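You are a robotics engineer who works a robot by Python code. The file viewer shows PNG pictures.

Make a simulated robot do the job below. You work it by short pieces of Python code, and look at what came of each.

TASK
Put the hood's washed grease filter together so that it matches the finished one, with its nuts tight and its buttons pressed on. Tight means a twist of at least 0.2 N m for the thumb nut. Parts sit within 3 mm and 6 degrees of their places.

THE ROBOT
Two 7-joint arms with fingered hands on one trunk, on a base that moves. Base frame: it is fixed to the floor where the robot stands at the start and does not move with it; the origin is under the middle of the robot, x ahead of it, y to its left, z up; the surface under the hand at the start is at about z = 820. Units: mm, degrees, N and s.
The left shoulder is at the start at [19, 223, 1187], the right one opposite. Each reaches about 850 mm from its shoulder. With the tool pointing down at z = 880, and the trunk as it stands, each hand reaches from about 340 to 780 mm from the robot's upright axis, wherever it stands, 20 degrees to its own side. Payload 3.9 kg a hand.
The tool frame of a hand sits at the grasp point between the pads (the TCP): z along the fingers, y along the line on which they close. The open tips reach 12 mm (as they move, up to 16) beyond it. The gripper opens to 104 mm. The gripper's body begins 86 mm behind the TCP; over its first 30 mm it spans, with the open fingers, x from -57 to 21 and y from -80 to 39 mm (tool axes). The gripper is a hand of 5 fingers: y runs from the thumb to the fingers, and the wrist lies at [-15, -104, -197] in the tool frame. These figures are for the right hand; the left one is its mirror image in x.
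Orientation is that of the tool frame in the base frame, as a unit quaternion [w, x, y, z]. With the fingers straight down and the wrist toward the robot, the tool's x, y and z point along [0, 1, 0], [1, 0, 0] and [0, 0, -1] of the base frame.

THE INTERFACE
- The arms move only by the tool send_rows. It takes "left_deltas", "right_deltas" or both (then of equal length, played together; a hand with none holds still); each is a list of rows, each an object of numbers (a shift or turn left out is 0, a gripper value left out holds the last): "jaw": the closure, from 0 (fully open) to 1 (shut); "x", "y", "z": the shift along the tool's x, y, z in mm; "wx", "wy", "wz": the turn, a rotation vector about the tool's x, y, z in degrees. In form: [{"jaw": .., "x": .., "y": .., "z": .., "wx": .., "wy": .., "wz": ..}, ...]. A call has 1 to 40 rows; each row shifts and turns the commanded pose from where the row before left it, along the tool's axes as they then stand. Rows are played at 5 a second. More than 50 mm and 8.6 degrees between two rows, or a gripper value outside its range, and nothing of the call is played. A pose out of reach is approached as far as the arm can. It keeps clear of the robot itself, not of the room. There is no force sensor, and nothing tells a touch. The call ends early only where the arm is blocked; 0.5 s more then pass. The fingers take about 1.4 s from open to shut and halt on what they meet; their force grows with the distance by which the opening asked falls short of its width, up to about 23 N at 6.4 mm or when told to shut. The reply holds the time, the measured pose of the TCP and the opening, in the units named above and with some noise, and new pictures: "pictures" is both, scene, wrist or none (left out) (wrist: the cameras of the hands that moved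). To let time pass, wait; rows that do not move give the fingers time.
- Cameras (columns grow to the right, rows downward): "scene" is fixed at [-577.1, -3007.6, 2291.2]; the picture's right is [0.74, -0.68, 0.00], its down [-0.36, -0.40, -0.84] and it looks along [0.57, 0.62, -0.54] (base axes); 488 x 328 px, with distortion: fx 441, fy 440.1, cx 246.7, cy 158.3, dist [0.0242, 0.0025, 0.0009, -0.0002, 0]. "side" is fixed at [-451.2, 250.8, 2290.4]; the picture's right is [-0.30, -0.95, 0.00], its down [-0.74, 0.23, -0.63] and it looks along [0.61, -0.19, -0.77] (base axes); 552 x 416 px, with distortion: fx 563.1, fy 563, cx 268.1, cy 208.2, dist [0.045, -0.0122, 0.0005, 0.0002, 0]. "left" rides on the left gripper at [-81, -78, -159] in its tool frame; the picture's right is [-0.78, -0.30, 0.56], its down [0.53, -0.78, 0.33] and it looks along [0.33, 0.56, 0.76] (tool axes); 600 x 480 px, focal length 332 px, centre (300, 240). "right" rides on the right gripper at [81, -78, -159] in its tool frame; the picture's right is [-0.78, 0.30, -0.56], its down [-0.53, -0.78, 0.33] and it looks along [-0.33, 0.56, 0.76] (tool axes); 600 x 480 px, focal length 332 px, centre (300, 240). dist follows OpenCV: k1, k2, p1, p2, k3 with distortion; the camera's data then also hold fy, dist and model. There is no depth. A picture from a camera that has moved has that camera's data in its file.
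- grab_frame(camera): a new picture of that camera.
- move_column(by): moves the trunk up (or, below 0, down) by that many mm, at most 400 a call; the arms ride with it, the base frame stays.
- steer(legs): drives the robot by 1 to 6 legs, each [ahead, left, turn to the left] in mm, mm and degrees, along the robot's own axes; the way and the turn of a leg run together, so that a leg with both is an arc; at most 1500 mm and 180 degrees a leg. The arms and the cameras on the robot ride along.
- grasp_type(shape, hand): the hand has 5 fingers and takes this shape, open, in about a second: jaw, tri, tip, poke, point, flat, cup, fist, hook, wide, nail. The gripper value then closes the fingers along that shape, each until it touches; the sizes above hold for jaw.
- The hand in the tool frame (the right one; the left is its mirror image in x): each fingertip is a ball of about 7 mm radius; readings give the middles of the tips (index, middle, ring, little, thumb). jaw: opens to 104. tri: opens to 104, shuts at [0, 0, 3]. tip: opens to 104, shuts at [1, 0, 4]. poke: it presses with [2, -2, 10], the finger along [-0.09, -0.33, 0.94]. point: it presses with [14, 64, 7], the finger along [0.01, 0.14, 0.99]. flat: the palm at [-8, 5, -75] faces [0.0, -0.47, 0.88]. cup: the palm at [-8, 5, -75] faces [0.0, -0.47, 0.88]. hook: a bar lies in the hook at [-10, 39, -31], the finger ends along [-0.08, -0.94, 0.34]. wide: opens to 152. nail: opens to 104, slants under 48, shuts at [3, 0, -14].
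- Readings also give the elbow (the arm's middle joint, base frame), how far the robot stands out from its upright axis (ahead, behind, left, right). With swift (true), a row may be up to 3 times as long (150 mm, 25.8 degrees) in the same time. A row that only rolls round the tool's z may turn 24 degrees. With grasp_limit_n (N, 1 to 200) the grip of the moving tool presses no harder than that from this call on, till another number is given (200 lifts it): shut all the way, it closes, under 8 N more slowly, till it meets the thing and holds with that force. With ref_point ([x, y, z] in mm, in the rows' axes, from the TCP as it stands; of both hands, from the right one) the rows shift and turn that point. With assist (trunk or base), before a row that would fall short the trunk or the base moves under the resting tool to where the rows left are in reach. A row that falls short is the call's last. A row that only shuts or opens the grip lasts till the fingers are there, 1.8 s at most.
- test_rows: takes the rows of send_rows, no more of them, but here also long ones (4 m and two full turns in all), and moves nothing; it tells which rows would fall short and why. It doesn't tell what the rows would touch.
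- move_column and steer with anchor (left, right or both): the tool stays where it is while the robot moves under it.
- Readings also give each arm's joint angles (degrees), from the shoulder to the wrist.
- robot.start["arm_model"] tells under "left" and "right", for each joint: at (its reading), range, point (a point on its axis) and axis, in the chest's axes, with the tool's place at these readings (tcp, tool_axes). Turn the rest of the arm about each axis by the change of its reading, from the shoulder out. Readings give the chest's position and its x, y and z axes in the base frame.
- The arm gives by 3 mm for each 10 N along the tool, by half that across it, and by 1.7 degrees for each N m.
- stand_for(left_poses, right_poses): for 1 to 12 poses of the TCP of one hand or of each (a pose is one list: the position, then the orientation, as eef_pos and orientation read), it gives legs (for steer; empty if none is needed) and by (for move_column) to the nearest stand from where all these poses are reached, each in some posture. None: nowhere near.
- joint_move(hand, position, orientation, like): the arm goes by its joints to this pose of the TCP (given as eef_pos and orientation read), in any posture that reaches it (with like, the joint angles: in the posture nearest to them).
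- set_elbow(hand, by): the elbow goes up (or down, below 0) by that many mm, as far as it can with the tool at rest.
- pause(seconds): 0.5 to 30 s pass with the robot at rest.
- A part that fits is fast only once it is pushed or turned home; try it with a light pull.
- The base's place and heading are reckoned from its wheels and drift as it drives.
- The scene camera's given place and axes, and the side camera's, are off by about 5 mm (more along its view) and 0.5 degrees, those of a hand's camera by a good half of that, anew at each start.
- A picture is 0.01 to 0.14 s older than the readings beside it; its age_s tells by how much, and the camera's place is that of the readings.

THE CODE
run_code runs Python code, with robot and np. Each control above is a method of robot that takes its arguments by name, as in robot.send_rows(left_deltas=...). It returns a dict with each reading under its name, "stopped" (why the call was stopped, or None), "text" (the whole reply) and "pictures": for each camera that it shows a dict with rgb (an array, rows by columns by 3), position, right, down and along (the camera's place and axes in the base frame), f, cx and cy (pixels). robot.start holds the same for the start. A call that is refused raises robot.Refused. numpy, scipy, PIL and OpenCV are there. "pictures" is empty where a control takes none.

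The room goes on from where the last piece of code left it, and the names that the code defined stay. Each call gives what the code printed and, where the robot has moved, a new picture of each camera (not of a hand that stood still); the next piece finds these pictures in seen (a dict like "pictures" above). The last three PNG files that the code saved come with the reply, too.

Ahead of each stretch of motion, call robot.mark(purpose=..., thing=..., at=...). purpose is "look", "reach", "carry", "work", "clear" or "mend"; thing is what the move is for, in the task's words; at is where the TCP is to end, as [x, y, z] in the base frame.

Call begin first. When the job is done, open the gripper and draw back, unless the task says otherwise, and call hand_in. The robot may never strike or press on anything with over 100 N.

Request:
begin()

```text
The code runs in /workdir/runs/start0.
t: 0.0
left_eef_pos: [567.1, 210.8, 1121.3]
left_orientation: [-0.001, 0.707, 0.707, -0.001]
left_finger_gap: 103.6
left_shape: jaw
left_fingertips: [[-6.1, 57.7, 2.9], [10.7, 59.7, 4.0], [27.6, 59.6, -0.6], [43.0, 57.1, -18.9], [-0.4, -58.1, 1.6]]
left_joint angles: [66.2, 15.9, -16.2, 93.7, 23.7, -115.3, 18.4]
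left_elbow: [313.4, 306.3, 1070.0]
right_eef_pos: [539.7, -229.3, 1078.6]
right_orientation: [-0.001, 0.707, 0.707, 0.0]
right_finger_gap: 103.7
right_shape: jaw
right_fingertips: [[5.0, 57.6, 3.2], [-11.5, 58.8, 4.2], [-27.8, 58.2, -0.1], [-43.2, 57.3, -18.5], [0.2, -59.0, 2.3]]
right_joint angles: [74.8, 44.3, -49.9, 102.8, -125.3, 94.4, -136.3]
right_elbow: [256.7, -443.0, 1129.8]
trunk travel left (down, up): [-302.0, 89.0]
robot x, y, heading: [2.2, -2.0, 0.1]
stands out: [642.0, 365.0, 374.0, 522.0]
chest position: [-18.6, -1.0, 1188.0]
chest axes: [[0.9995, 0.0, -0.0322], [0.0, 1.0, 0.0005], [0.0322, -0.0005, 0.9995]]
at 0 s; pictures: scene, right, left, side
```

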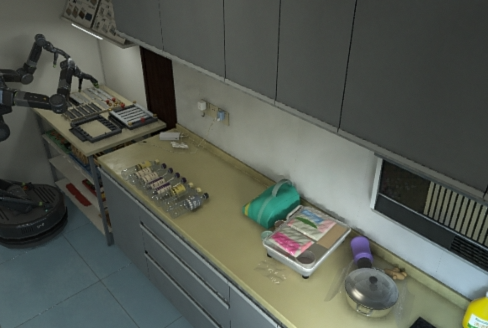

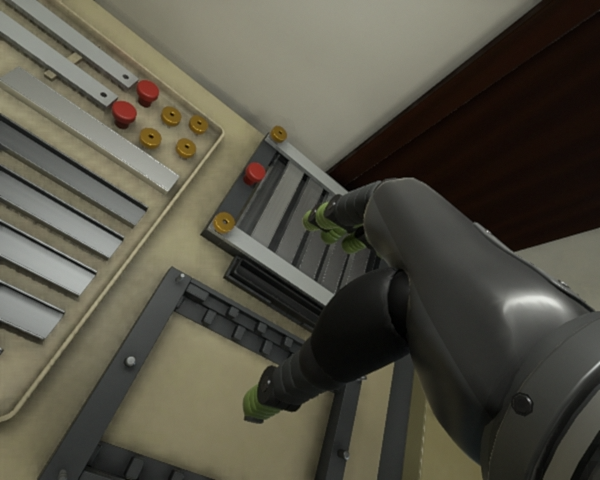

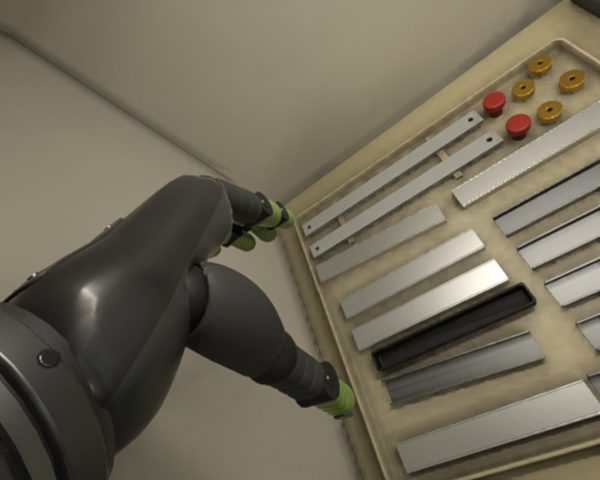

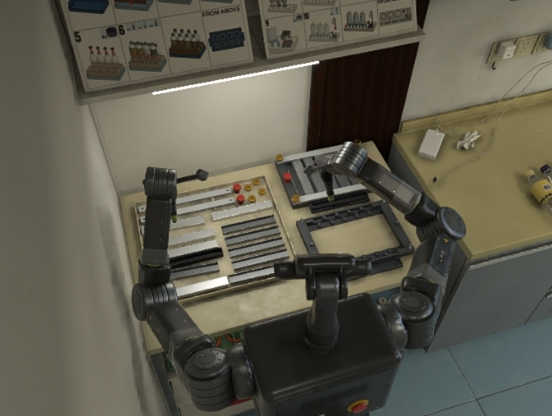

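```python
from PIL import Image
import numpy as np, cv2, os
print(os.getcwd())
print(robot.start.keys())
P=robot.start['pictures']
for k,v in P.items():
    print(k,{a:(b if a!='rgb' else b.shape) for a,b in v.items()})
def up(rgb,box,s,name):
    im=Image.fromarray(rgb).crop(box)
    im=im.resize((int(im.width*s),int(im.height*s)),Image.LANCZOS); im.save(name)
up(P['side']['rgb'],(110,120,440,330),4,'a.png')
up(P['right']['rgb'],(0,0,600,480),2.3,'b.png')
up(P['left']['rgb'],(250,0,600,480),2.6,'c.png')
print(robot.start['arm_model'])
```

```text
/workdir/runs/start0
dict_keys(['stopped', 'text', 't', 'left_eef_pos', 'left_orientation', 'left_finger_gap', 'left_shape', 'left_fingertips', 'left_joint angles', 'left_elbow', 'right_eef_pos', 'right_orientation', 'right_finger_gap', 'right_shape', 'right_fingertips', 'right_joint angles', 'right_elbow', 'trunk travel left (down, up)', 'robot x, y, heading', 'stands out', 'chest position', 'chest axes', 'pictures', 'arm_model'])
scene {'position': array([ -577.1, -3007.6,  2291.2]), 'right': array([ 0.737 , -0.6759,  0.    ]), 'down': array([-0.3636, -0.3964, -0.843 ]), 'along': array([ 0.5698,  0.6213, -0.5379]), 'f': 441.0, 'cx': 246.7, 'cy': 158.3, 'fy': 440.1, 'dist': array([ 0.0242,  0.0025,  0.0009, -0.0002,  0.    ]), 'model': 'radial', 'age_s': 0.044, 'rgb': (328, 488, 3)}
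right {'position': array([ 463.4, -149.5, 1236.1]), 'right': array([ 0.2975, -0.7762,  0.5559]), 'down': array([-0.7773, -0.535 , -0.331 ]), 'along': array([ 0.5544, -0.3335, -0.7626]), 'f': 332.0, 'cx': 300.0, 'cy': 240.0, 'age_s': 0.027, 'rgb': (480, 600, 3)}
left {'position': array([ 489. ,  130.2, 1281.5]), 'right': array([-0.2965, -0.7759, -0.5568]), 'down': array([-0.7763,  0.5354, -0.3326]), 'along': array([ 0.5562,  0.3336, -0.7612]), 'f': 332.0, 'cx': 300.0, 'cy': 240.0, 'age_s': 0.045, 'rgb': (480, 600, 3)}
side {'position': array([-451.2,  250.8, 2290.4]), 'right': array([-0.2968, -0.9549,  0.    ]), 'down': array([-0.7383,  0.2295, -0.6342]), 'along': array([ 0.6056, -0.1882, -0.7732]), 'f': 563.1, 'cx': 268.1, 'cy': 208.2, 'fy': 563.0, 'dist': array([ 0.045 , -0.0122,  0.0005,  0.0002,  0.    ]), 'model': 'radial', 'age_s': 0.034, 'rgb': (416, 552, 3)}
{'left': {'at': [66.17, 15.95, -16.21, 93.69, 23.65, -115.34, 18.42], 'range': [[-66.0, 170.0], [-23.0, 147.0], [-147.0, 147.0], [2.0, 144.0], [-164.0, 164.0], [-115.0, 115.0], [-172.0, 172.0]], 'point': [[37.7, 154.1, 0.5], [37.7, 223.6, 0.5], [124.2, 250.6, -37.6], [335.2, 308.2, -109.3], [392.0, 285.8, -31.6], [474.0, 227.1, 147.6], [508.5, 227.1, 104.8]], 'axis': [[0.0, -1.0, 0.0005], [0.4022, 0.0005, 0.9155], [-0.8803, -0.2745, 0.3869], [0.1292, -0.9235, -0.3612], [-0.3988, 0.2851, -0.8716], [-0.2459, -0.9489, -0.1979], [-0.6279, 0.0004, 0.7783]], 'slides': [False, False, False, False, False, False, False], 'tcp': [584.9, 212.0, -46.0], 'tool_axes': [[-0.0001, 1.0, -0.0005], [0.9995, 0.0001, 0.033], [0.033, -0.0005, -0.9995]]}, 'right': {'at': [74.84, 44.32, -49.93, 102.82, -125.26, 94.4, -136.3], 'range': [[-66.0, 170.0], [-23.0, 147.0], [-147.0, 147.0], [2.0, 144.0], [-164.0, 164.0], [-115.0, 115.0], [-172.0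, 172.0]], 'point': [[37.7, -152.9, 0.7], [37.7, -222.5, 0.7], [105.6, -291.1, -17.5], [277.7, -440.4, -50.4], [343.9, -384.9, -2.3], [449.4, -243.2, 102.9], [483.9, -243.2, 60.1]], 'axis': [[0.0, -1.0, 0.0005], [-0.2596, -0.0005, -0.9657], [0.691, -0.6987, -0.1854], [-0.2357, -0.4602, 0.856], [0.513, 0.6892, 0.5117], [-0.5379, 0.7227, -0.434], [0.6276, -0.0004, -0.7785]], 'slides': [False, False, False, False, False, False, False], 'tcp': [560.2, -228.3, -90.8], 'tool_axes': [[0.0, 1.0, -0.0005], [0.9995, 0.0, 0.0327], [0.0327, -0.0005, -0.9995]]}}
at 0 s; pictures: a.png, b.png, c.png
```

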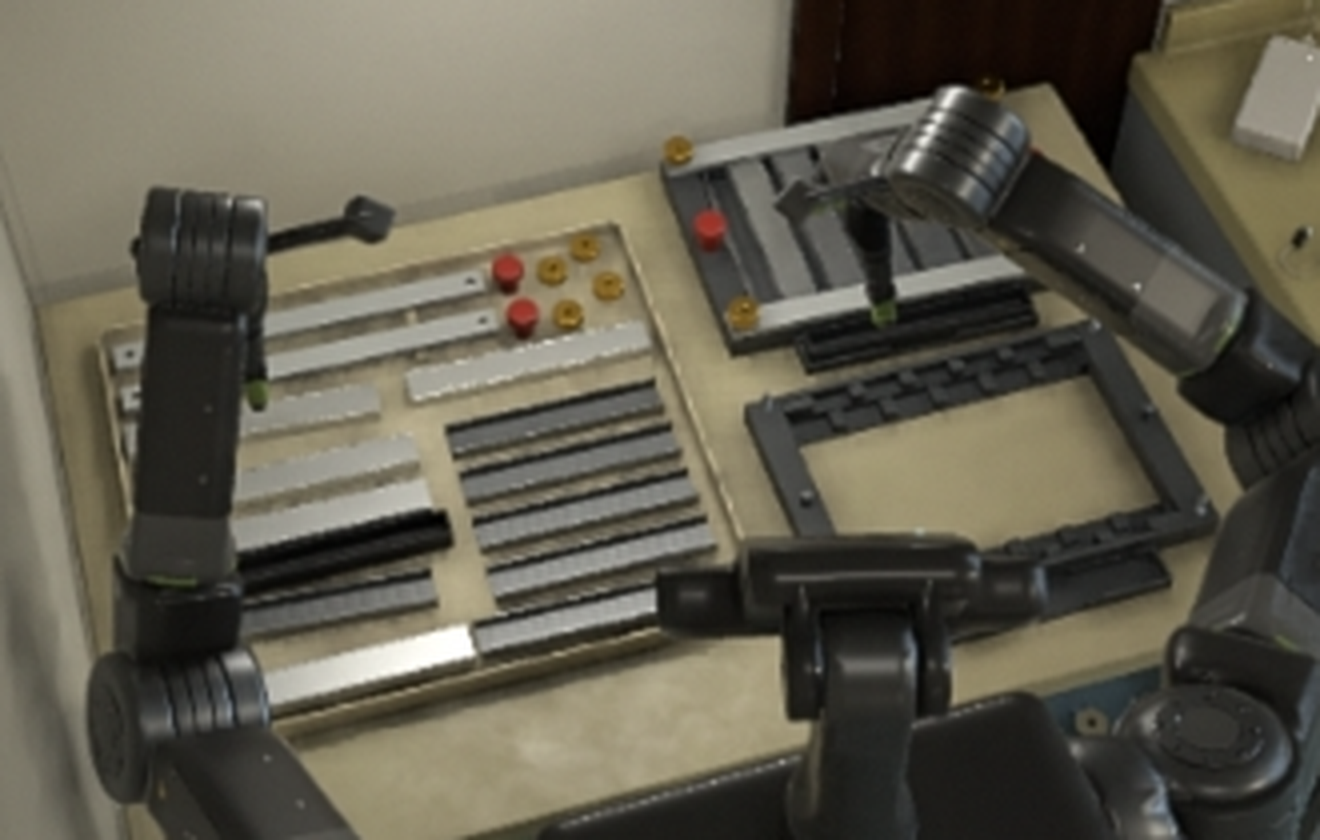

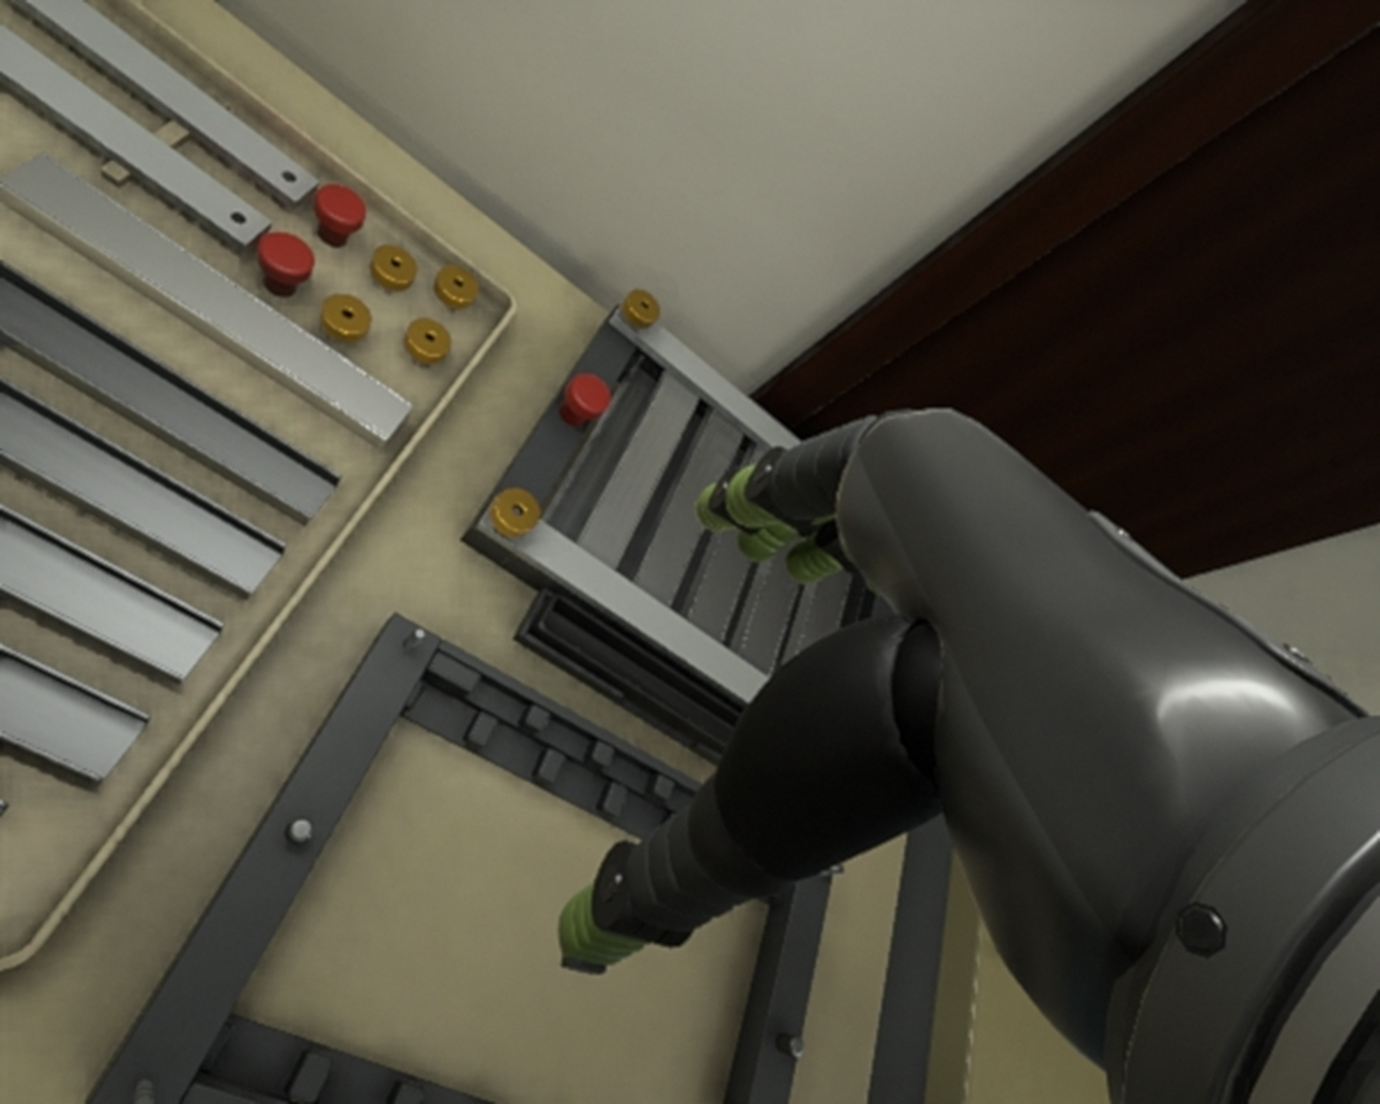

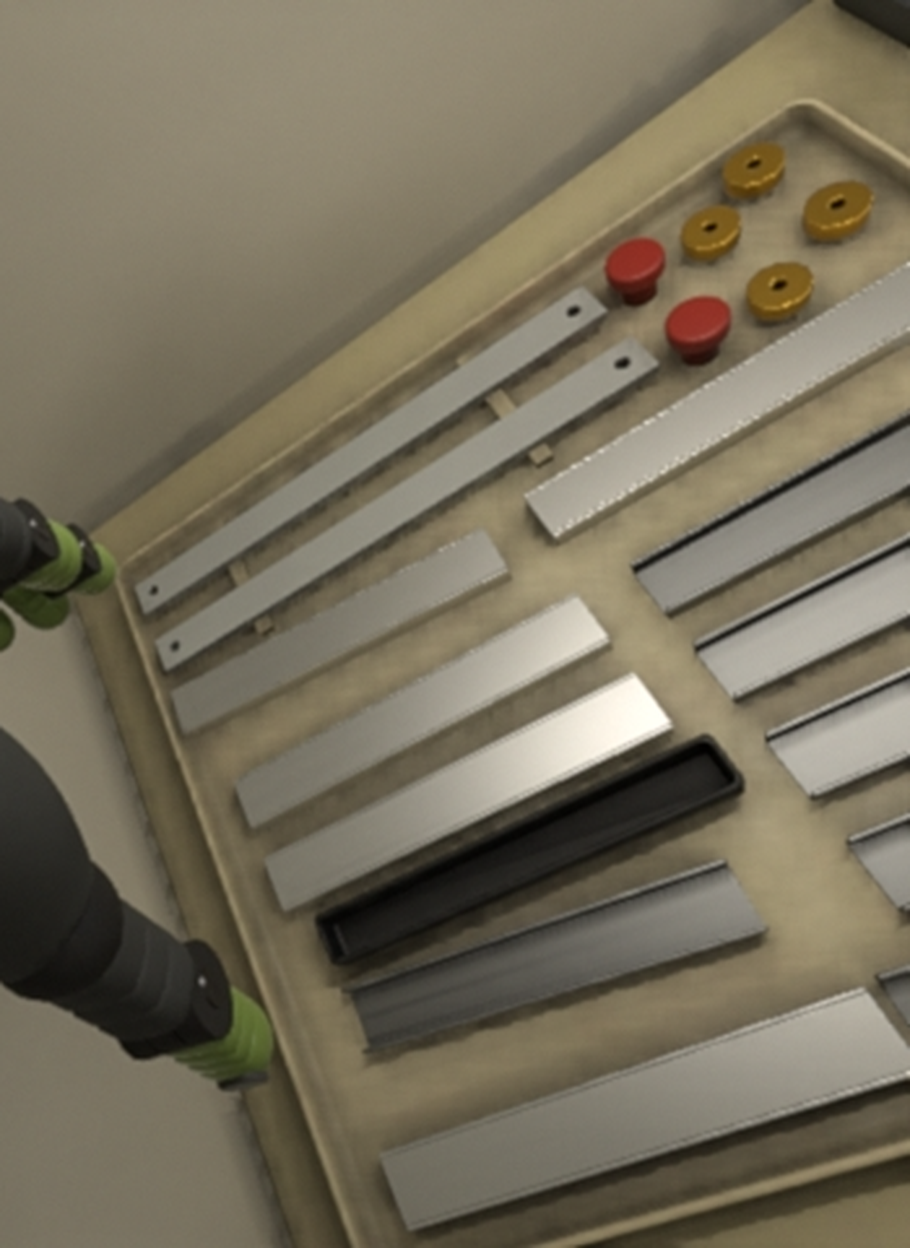

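```python
from scipy.spatial.transform import Rotation as Rot
def camR(c): return np.array([c['right'],c['down'],c['along']],float)
def proj(c,X):
    X=np.atleast_2d(np.asarray(X,float)); Y=(X-np.asarray(c['position']))@camR(c).T
    x=Y[:,0]/Y[:,2]; y=Y[:,1]/Y[:,2]
    if 'dist' in c:
        k1,k2,p1,p2,k3=c['dist']; r2=x*x+y*y; g=1+k1*r2+k2*r2*r2+k3*r2**3
        x,y=x*g+2*p1*x*y+p2*(r2+2*x*x), y*g+p1*(r2+2*y*y)+2*p2*x*y
    return np.stack([c['f']*x+c['cx'],c.get('fy',c['f'])*y+c['cy']],1)
def ray(c,uv):
    u,v=uv; x=(u-c['cx'])/c['f']; y=(v-c['cy'])/c.get('fy',c['f'])
    if 'dist' in c:
        K=np.array([[c['f'],0,c['cx']],[0,c['fy'],c['cy']],[0,0,1]])
        x,y=cv2.undistortPoints(np.array([[[u,v]]],float),K,np.asarray(c['dist'],float))[0,0]
    d=np.array([x,y,1.])@camR(c); return d/np.linalg.norm(d)
def onz(c,uv,z):
    d=ray(c,uv); p=np.asarray(c['position'],float); return p+d*(z-p[2])/d[2]
def tri(obs):
    A=np.zeros((3,3)); b=np.zeros(3)
    for c,uv in obs:
        d=ray(c,uv); M=np.eye(3)-np.outer(d,d); A+=M; b+=M@np.asarray(c['position'],float)
    X=np.linalg.solve(A,b)
    return X,[np.round(proj(c,X)[0]-np.array(uv),1) for c,uv in obs]
def ortho(c,z,xr,yr,s=2,name=None,grid=50,gain=1.0,gamma=1.0):
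    # picture: up = +x, left = +y
    xs=np.arange(xr[1],xr[0],-1/s); ys=np.arange(yr[1],yr[0],-1/s)
    XX,YY=np.meshgrid(xs,ys,indexing='ij')
    Pn=np.stack([XX.ravel(),YY.ravel(),np.full(XX.size,z)],1)
    uv=proj(c,Pn).astype(np.float32)
    beh=((Pn-np.asarray(c['position']))@np.asarray(c['along']))<1
    uv[beh]=-100
    im=cv2.remap(c['rgb'],uv[:,0].reshape(XX.shape),uv[:,1].reshape(XX.shape),cv2.INTER_CUBIC)
    im=(255*np.clip(gain*im/255.,0,1)**gamma).astype(np.uint8)
    if grid:
        for x in np.arange(np.ceil(xr[0]/grid)*grid,xr[1],grid):
            r=int(round((xr[1]-x)*s)); cv2.line(im,(0,r),(12,r),(0,255,255),1); cv2.putText(im,str(int(x)),(14,r+4),0,0.4,(0,255,255),1)
            for y in np.arange(np.ceil(yr[0]/grid)*grid,yr[1],grid):
                q=int(round((yr[1]-y)*s)); cv2.drawMarker(im,(q,r),(0,255,255),cv2.MARKER_CROSS,5,1)
        for y in np.arange(np.ceil(yr[0]/grid)*grid,yr[1],grid):
            q=int(round((yr[1]-y)*s)); cv2.line(im,(q,0),(q,12),(0,255,255),1); cv2.putText(im,str(int(y)),(q-14,24),0,0.4,(0,255,255),1)
    if name: Image.fromarray(im).save(name)
    return im
def avg(cam,n=8):
    fr=[robot.grab_frame(camera=cam)['pictures'][cam] for i in range(n)]
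    c=dict(fr[-1]); c['rgb']=np.round(np.mean([f['rgb'].astype(float) for f in fr],0)).astype(np.uint8)
    for k in ['position','right','down','along']: c[k]=np.mean([f[k] for f in fr],0)
    return c
S0=avg('side',8); R0=avg('right',8); L0=avg('left',8)
ortho(S0,830,(300,950),(-550,400),1.5,'a.png')
ortho(R0,830,(300,950),(-550,200),1.8,'b.png',gamma=0.8)
ortho(L0,830,(350,950),(-150,400),2,'c.png')
print(robot.grab_frame(camera='side')['text'])
```

```text
taken
at 0 s; pictures: a.png, b.png, c.png
```

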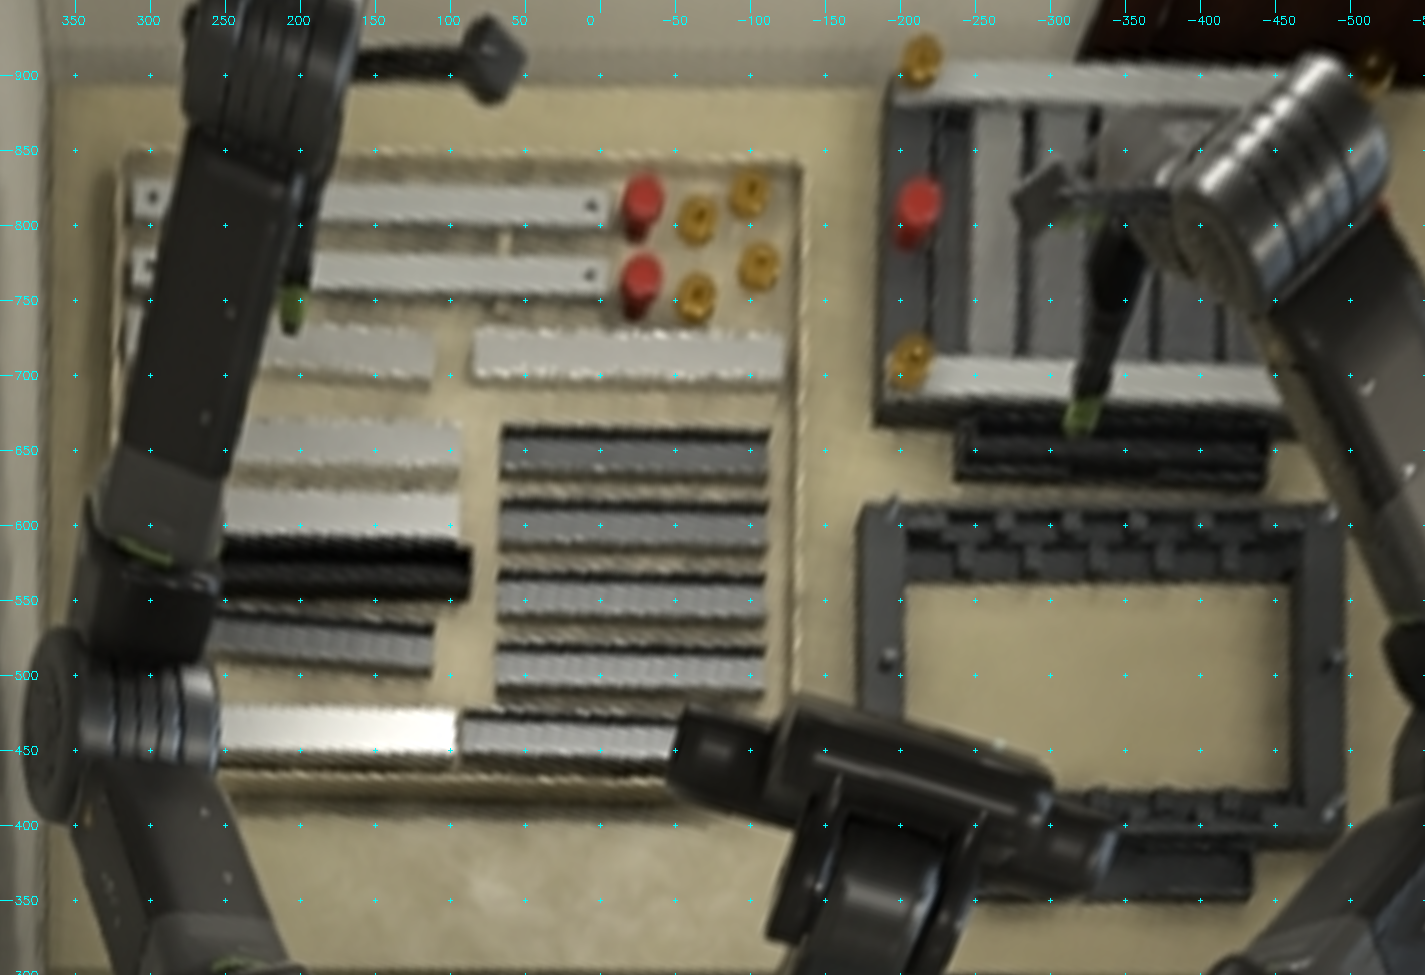

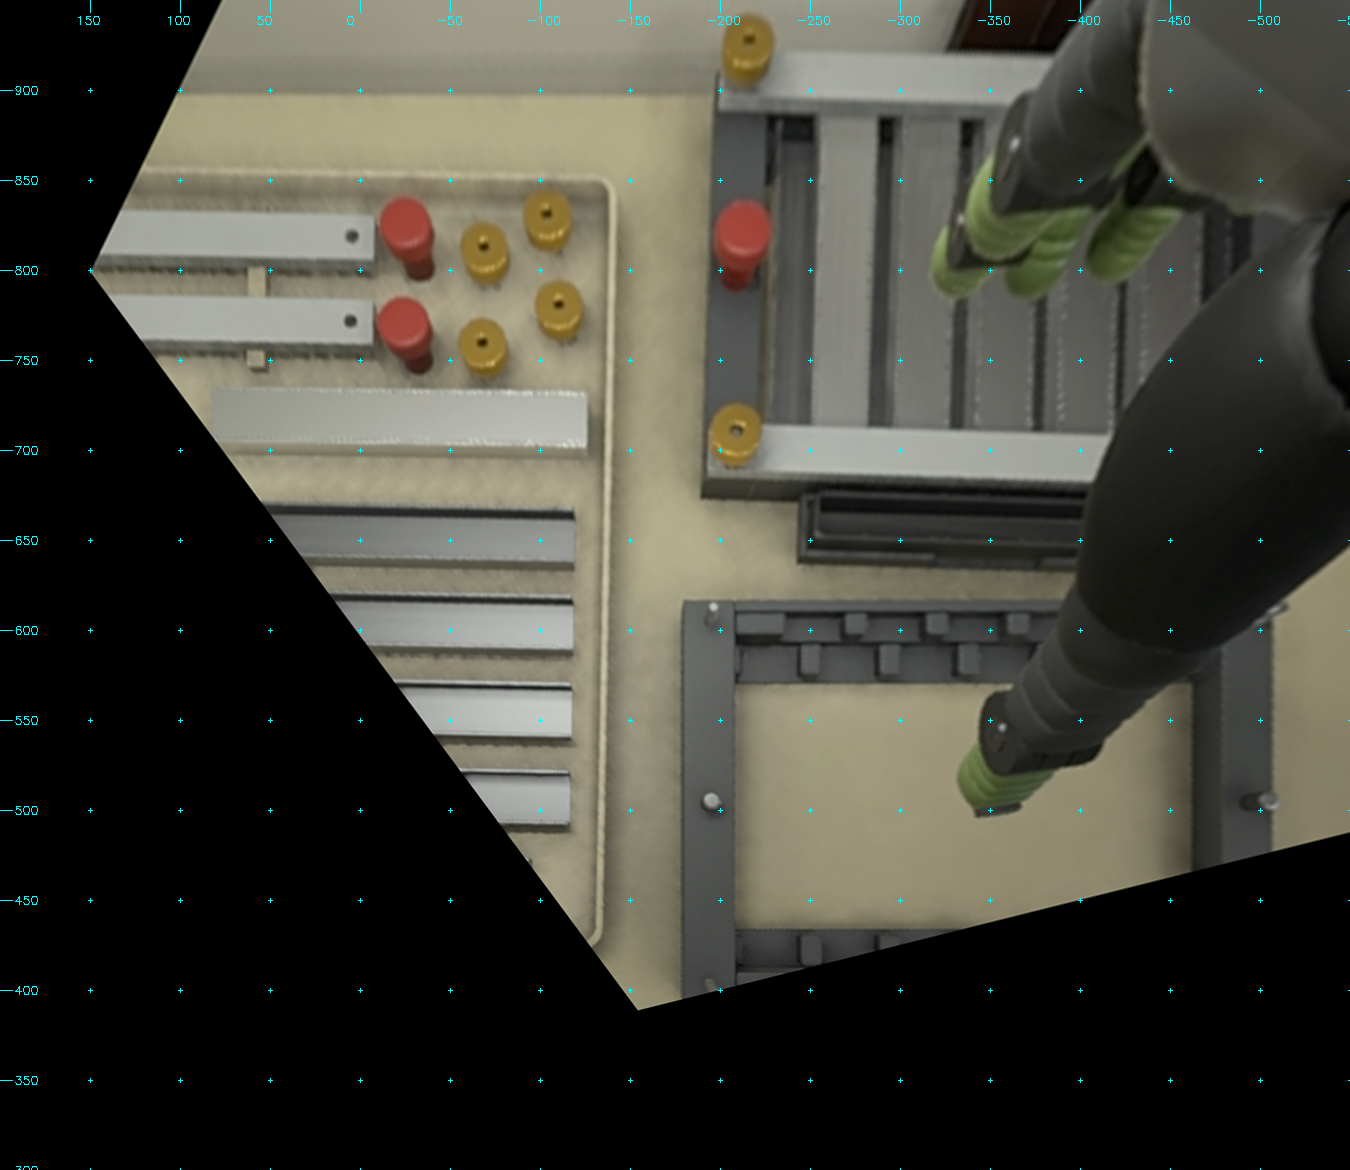

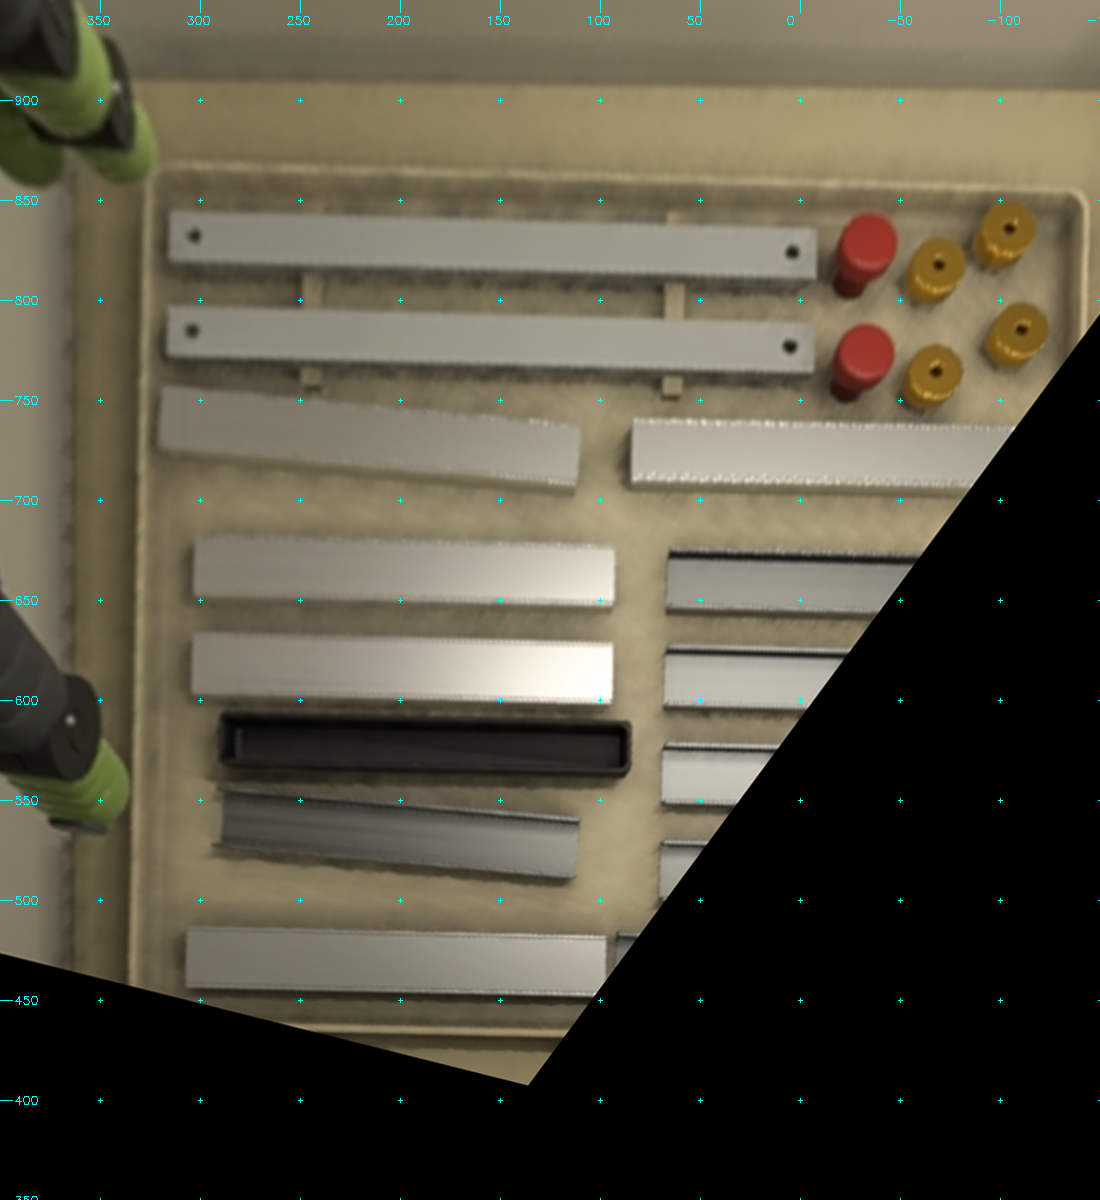

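```python
import time
C0=avg('scene',8)
im=Image.fromarray((255*(C0['rgb']/255.)**0.7).astype(np.uint8)).crop((0,0,220,270)); im.resize((im.width*5,im.height*5),Image.LANCZOS).save('a.png')
im=Image.fromarray((255*(S0['rgb']/255.)**0.7).astype(np.uint8)); im.resize((int(im.width*2.5),int(im.height*2.5)),Image.LANCZOS).save('b.png')
im=Image.fromarray((255*(R0['rgb']/255.)**0.6).astype(np.uint8)).crop((140,200,360,400)); im.resize((im.width*6,im.height*6),Image.LANCZOS).save('c.png')
print([m for m in dir(robot) if not m.startswith('_')])
```

```text
['Refused', 'start']
at 0 s; pictures: a.png, b.png, c.png
```

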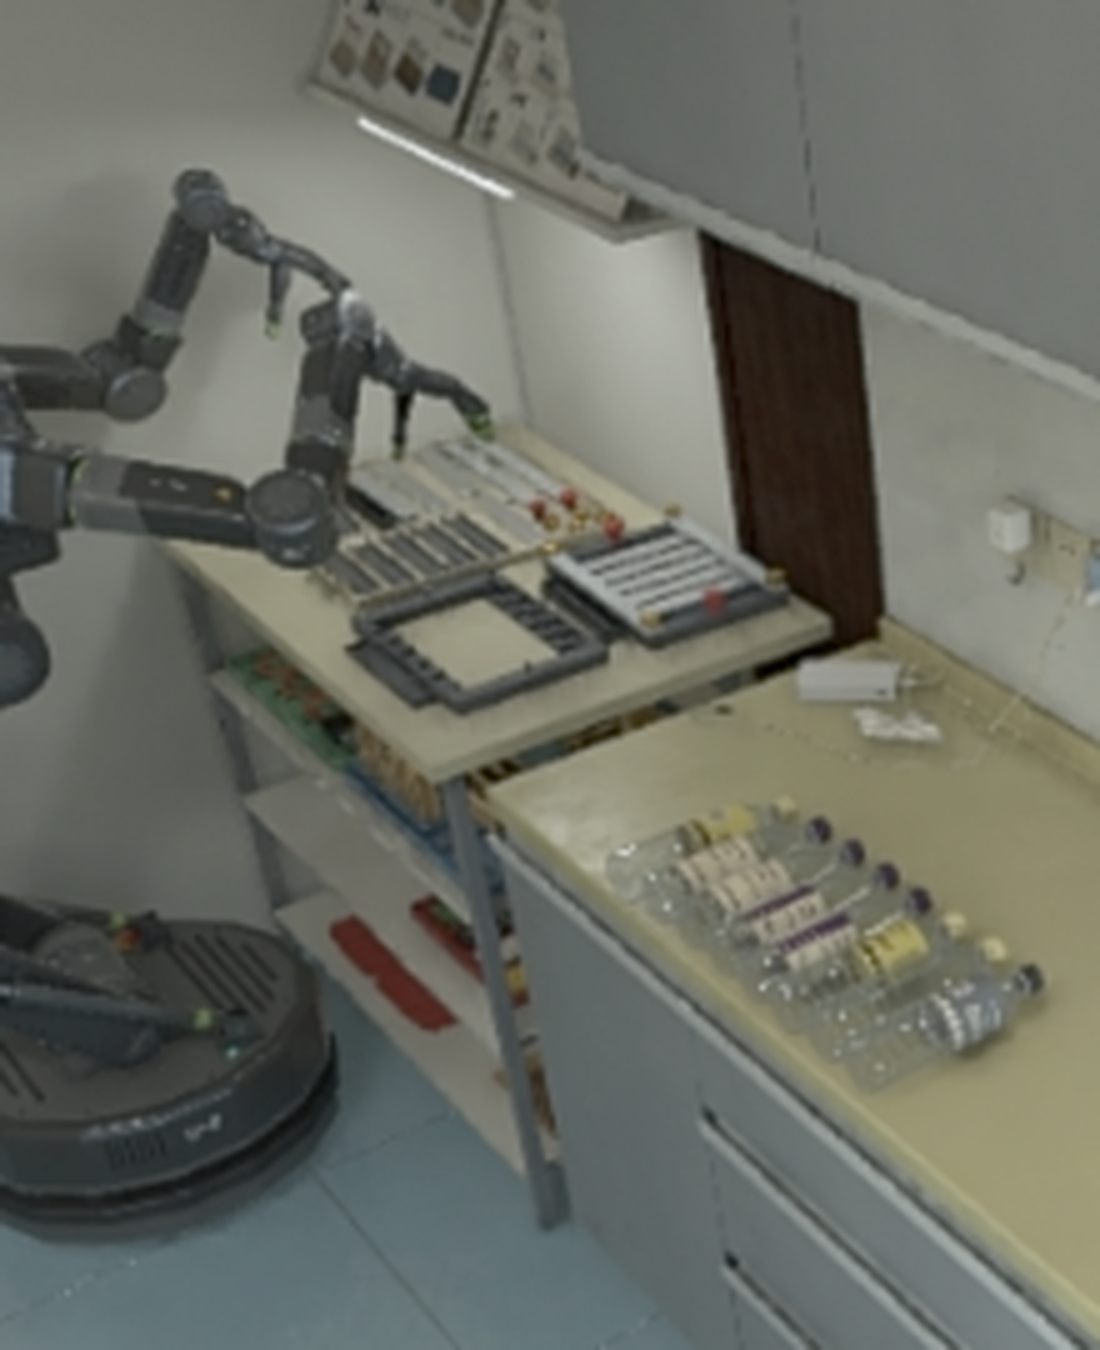

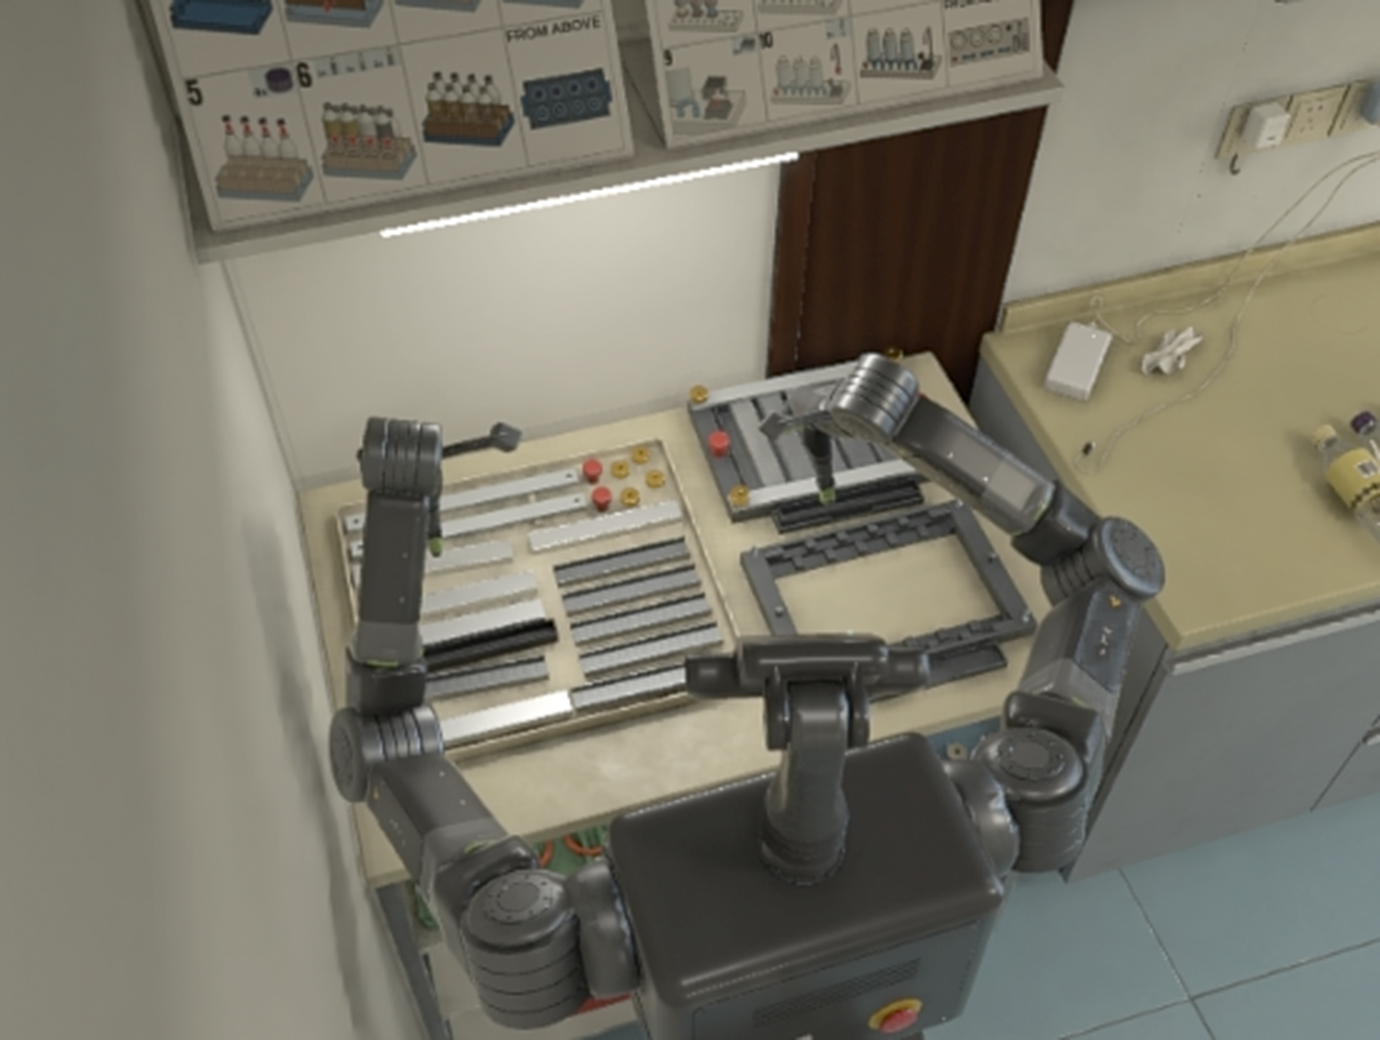

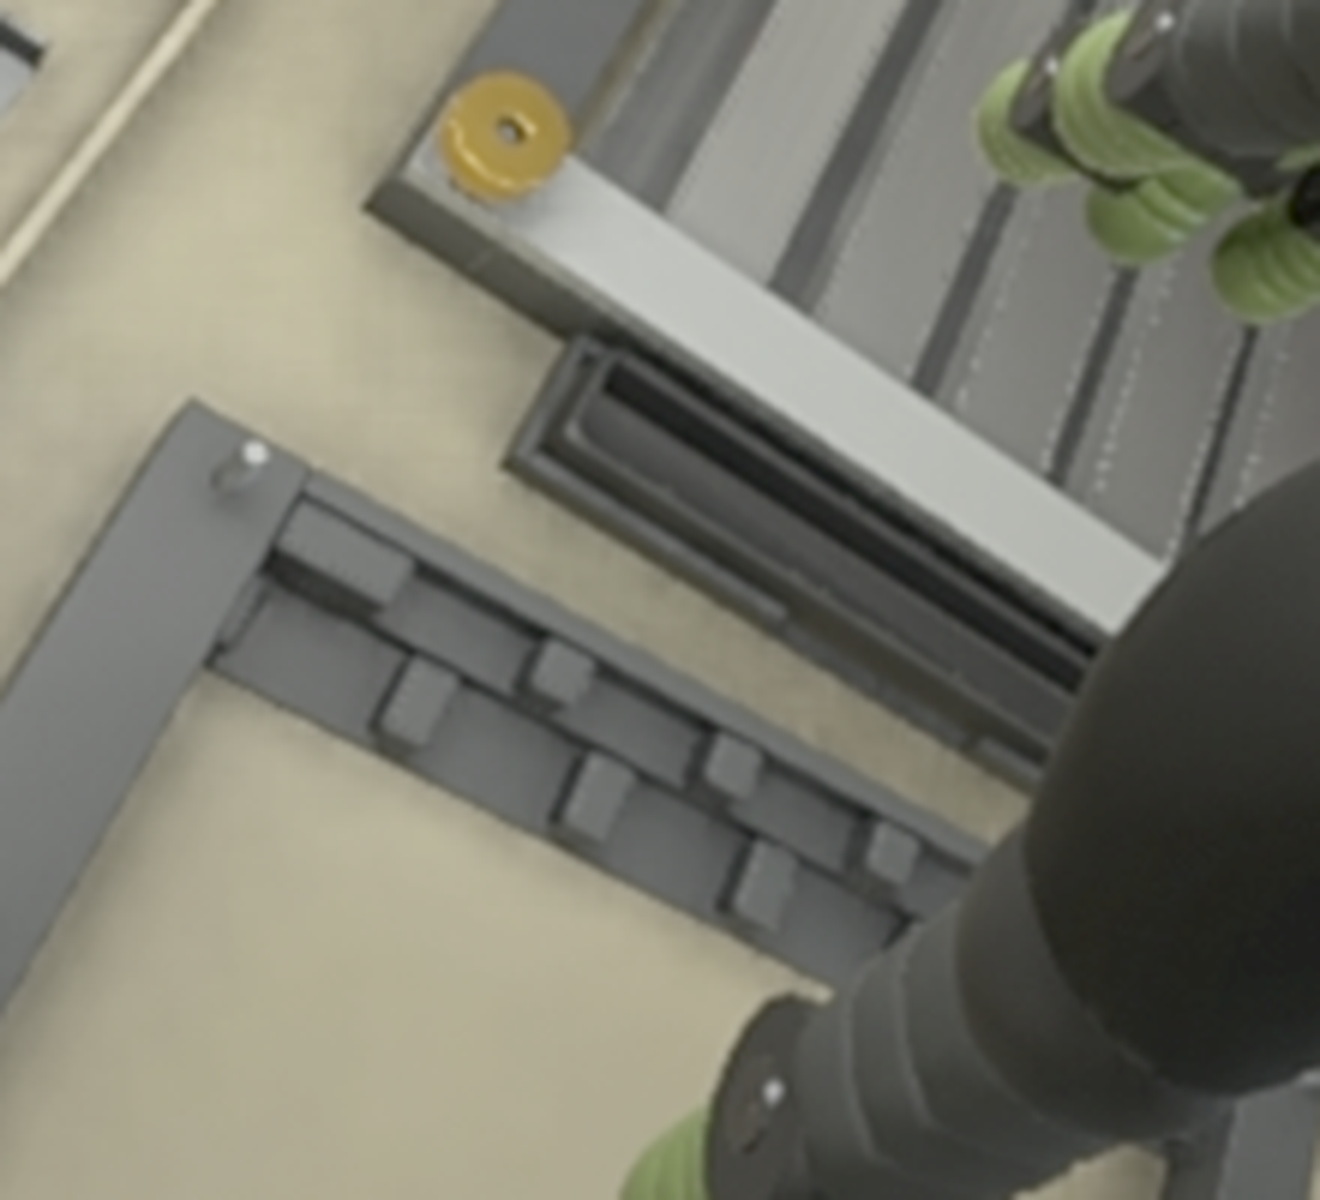

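```python
def vline(obs):
    A=[];b=[]
    for c,uv in obs:
        d=ray(c,uv)[:2]; d/=np.linalg.norm(d); n=np.array([-d[1],d[0]]); A.append(n); b.append(n@np.asarray(c['position'])[:2])
    return np.linalg.lstsq(np.array(A),np.array(b),rcond=None)[0]
print('corner',vline([(S0,(225/2.5,265/2.5)),(S0,(300/2.5,490/2.5)),(C0,(490/5,200/5)),(C0,(525/5,420/5)),(L0,(0,30)),(L0,(230,175))]))
print('table near right',onz(C0,(440/5,770/5),820), 'far right',onz(C0,(832/5,620/5),820))
print('table near left',onz(S0,(368/2.5,878/2.5),820))
for uv,z in [((320,1130),30),((335,1050),30),((200,1235),30),((50,1240),30),((322,985),250),((270,1085),250),((100,1135),250),((200,922),250)]:
    print('base',onz(C0,(uv[0]/5,uv[1]/5),z).round())
print('leg foot',onz(C0,(550/5,1230/5),0))
print('shelf',tri([(S0,(1060/2.5,80/2.5)),(C0,(615/5,232/5))]),tri([(S0,(195/2.5,245/2.5)),(C0,(305/5,85/5))]))
print('counter',tri([(S0,(1178/2.5,640/2.5)),(C0,(490/5,795/5))]))
AM=robot.start['arm_model']
def fk(side,q,full=False):
    m=AM[side]; R=np.eye(3); t=np.zeros(3); pts=[];axs=[]
    for i in range(7):
        a=np.array(m['axis'][i]); a=a/np.linalg.norm(a); p=np.array(m['point'][i])
        pts.append(R@p+t); axs.append(R@a)
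        Ri=Rot.from_rotvec(a*np.radians(q[i]-m['at'][i])).as_matrix()
        t=R@(p-Ri@p)+t; R=R@Ri
    T=R@np.array(m['tcp'])+t; A=R@np.array(m['tool_axes']).T
    return (T,A,np.array(pts),np.array(axs)) if full else (T,A)
def Rz(yaw): return Rot.from_euler('z',yaw,degrees=True).as_matrix()
RD=np.array([[0,1,0],[1,0,0],[0,0,-1.]]).T
def ori(yaw=0,pitch=0,roll=0):
    # yaw about base z; pitch about tool x; roll about tool y
    return Rz(yaw)@RD@Rot.from_euler('x',pitch,degrees=True).as_matrix()@Rot.from_euler('y',roll,degrees=True).as_matrix()
def quat(R):
    q=Rot.from_matrix(R).as_quat(); return [float(q[3]),float(q[0]),float(q[1]),float(q[2])]
def mat(q): return Rot.from_quat([q[1],q[2],q[3],q[0]]).as_matrix()
def pose(p,R): return [float(x) for x in p]+quat(R)
for nm,kw in [('L',dict(left_poses=[pose([740,210,835],ori(0)),pose([470,210,835],ori(0)),pose([505,-380,850],ori(-90)),pose([505,-230,850],ori(-90))])),
              ('R',dict(right_poses=[pose([720,-20,835],ori(0)),pose([460,0,835],ori(0)),pose([505,-450,850],ori(90)),pose([505,-230,850],ori(90))])),
              ('Rn',dict(right_poses=[pose([820,-100,845],ori(0)),pose([820,-20,845],ori(0))])),
              ('Lb',dict(left_poses=[pose([820,150,845],ori(0)),pose([400,-340,845],ori(0)),pose([600,-340,845],ori(0))])),
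              ('Rall',dict(right_poses=[pose([820,150,845],ori(0)),pose([740,210,835],ori(0)),pose([470,210,835],ori(0)),pose([505,-450,850],ori(90))]))]:
    try: print(nm,robot.stand_for(**kw)['text'])
    except Exception as e: print(nm,e)
```

```text
corner [901.92101798 356.24833424]
table near right [ 281.43493782 -597.35328167  820.        ] far right [ 868.6306261  -592.69603619  820.        ]
table near left [308.77289997 367.09061732 820.        ]
base [ 137. -161.   30.]
base [235.  10.  30.]
base [ -84. -266.   30.]
base [-244. -130.   30.]
base [ 207. -121.  250.]
base [  56. -297.  250.]
base [-157. -244.  250.]
base [135. 165. 250.]
leg foot [ 300.48365729 -566.26051041    0.        ]
shelf (array([ 669.94848508, -530.46932789, 1418.78534009]), [array([0.4, 4.5]), array([ 0.8, -1.7])]) (array([ 666.39391957,  366.99586866, 1420.28114454]), [array([1.3, 5. ]), array([ 0.7, -1.4])])
counter (array([ 321.22421467, -663.61603819,  805.83578787]), [array([1. , 3.4]), array([ 1.3, -1.2])])
L legs: [[0.0, -75.0, 0.0], [0.0, 0.0, -30.0]]
by: -200.0
R legs: [[0.0, 0.0, 15.0]]
by: -200.0
Rn legs: [[0.0, 0.0, 60.0]]
by: -100.0
Lb legs: [[0.0, -75.0, 0.0], [0.0, 0.0, -30.0]]
by: -200.0
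Rall legs: [[0.0, -75.0, 0.0], [0.0, 0.0, 60.0]]
by: -200.0
at 0 s; pictures: scene, side
```

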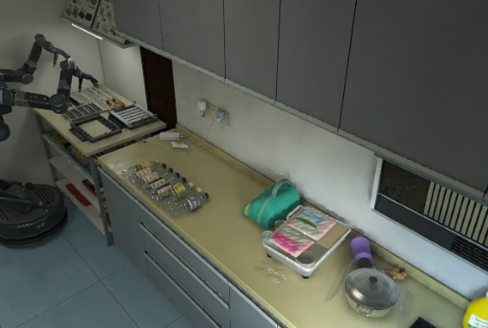

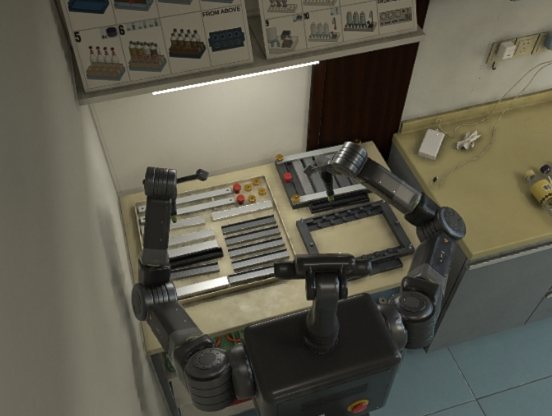

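```python
for x in range(700,960,20):
    r=robot.stand_for(right_poses=[pose([x,-225,840],ori(0))])
    print(x,r['text'].replace('\n',' '))
for z in [700,600,500]:
  for x in range(500,960,50):
    r=robot.stand_for(right_poses=[pose([x,-225,z],ori(0))])
    print(z,x,r['text'].replace('\n',' '))
r=robot.test_rows(right_deltas=[dict(y=280,z=240)])
print(r['text']); print(r.keys())
```

```text
700 legs: [] by: -200.0
720 legs: [] by: -300.0
740 legs: [[0.0, 0.0, 15.0]] by: -200.0
760 legs: [[0.0, 0.0, 15.0]] by: -300.0
780 legs: [[0.0, 0.0, 30.0]] by: -200.0
800 legs: [[0.0, -75.0, 0.0], [0.0, 0.0, 30.0]] by: -200.0
820 legs: [[0.0, -75.0, 0.0], [0.0, 0.0, 30.0]] by: -300.0
840 legs: [[0.0, -150.0, 0.0], [0.0, 0.0, 60.0]] by: -200.0
860 legs: [[0.0, -150.0, 0.0], [0.0, 0.0, 60.0]] by: -200.0
880 legs: [[0.0, -150.0, 0.0], [0.0, 0.0, 60.0]] by: -200.0
900 legs: [[0.0, -150.0, 0.0], [0.0, 0.0, 60.0]] by: -200.0
920 legs: [[0.0, -150.0, 0.0], [0.0, 0.0, 60.0]] by: -200.0
940 legs: None by: None
700 500 legs: [] by: 0.0
700 550 legs: [] by: -100.0
700 600 legs: [] by: -100.0
700 650 legs: [] by: -200.0
700 700 legs: [] by: -200.0
700 750 legs: [] by: -300.0
700 800 legs: [[0.0, 0.0, 15.0]] by: -300.0
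700 850 legs: [[0.0, -75.0, 0.0], [0.0, 0.0, 30.0]] by: -300.0
700 900 legs: [[0.0, -75.0, 0.0], [0.0, 0.0, 30.0]] by: -300.0
700 950 legs: [[0.0, -225.0, 0.0], [0.0, 0.0, 60.0]] by: -300.0
600 500 legs: [] by: -100.0
600 550 legs: [] by: -100.0
600 600 legs: [] by: -200.0
600 650 legs: [] by: -200.0
600 700 legs: [] by: -300.0
600 750 legs: [] by: -300.0
600 800 legs: [[0.0, 0.0, 15.0]] by: -300.0
600 850 legs: [[0.0, -75.0, 0.0], [0.0, 0.0, 30.0]] by: -300.0
600 900 legs: [[0.0, -75.0, 0.0], [0.0, 0.0, 30.0]] by: -300.0
600 950 legs: [[0.0, -225.0, 0.0], [0.0, 0.0, 60.0]] by: -300.0
500 500 legs: [] by: -200.0
500 550 legs: [] by: -200.0
500 600 legs: [] by: -200.0
500 650 legs: [] by: -300.0
500 700 legs: [] by: -300.0
500 750 legs: [] by: -300.0
500 800 legs: [[0.0, 0.0, 15.0]] by: -300.0
500 850 legs: [[0.0, -75.0, 0.0], [0.0, 0.0, 30.0]] by: -300.0
500 900 legs: [[0.0, -75.0, 0.0], [0.0, 0.0, 30.0]] by: -300.0
500 950 legs: [[0.0, -225.0, 0.0], [0.0, 0.0, 60.0]] by: -300.0
right hand would fall short: row 1 (row 1: joint 7 at its end (1 is at the shoulder); short by 95.0 mm and 0.0 degrees; the last pose is in reach with the trunk moved by -200.0 mm; with assist the robot looks for a place from which the rows are in reach)
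right fingertips at the last pose, as now bent (base frame): [[877.0, -223.0, 835.0], [878.0, -240.0, 834.0], [878.0, -257.0, 838.0], [876.0, -272.0, 857.0], [760.0, -229.0, 836.0]]
dict_keys(['stopped', 'text', 'right hand would fall short', 'right fingertips at the last pose, as now bent (base frame)', 'pictures'])
at 0 s; pictures: scene, side
```

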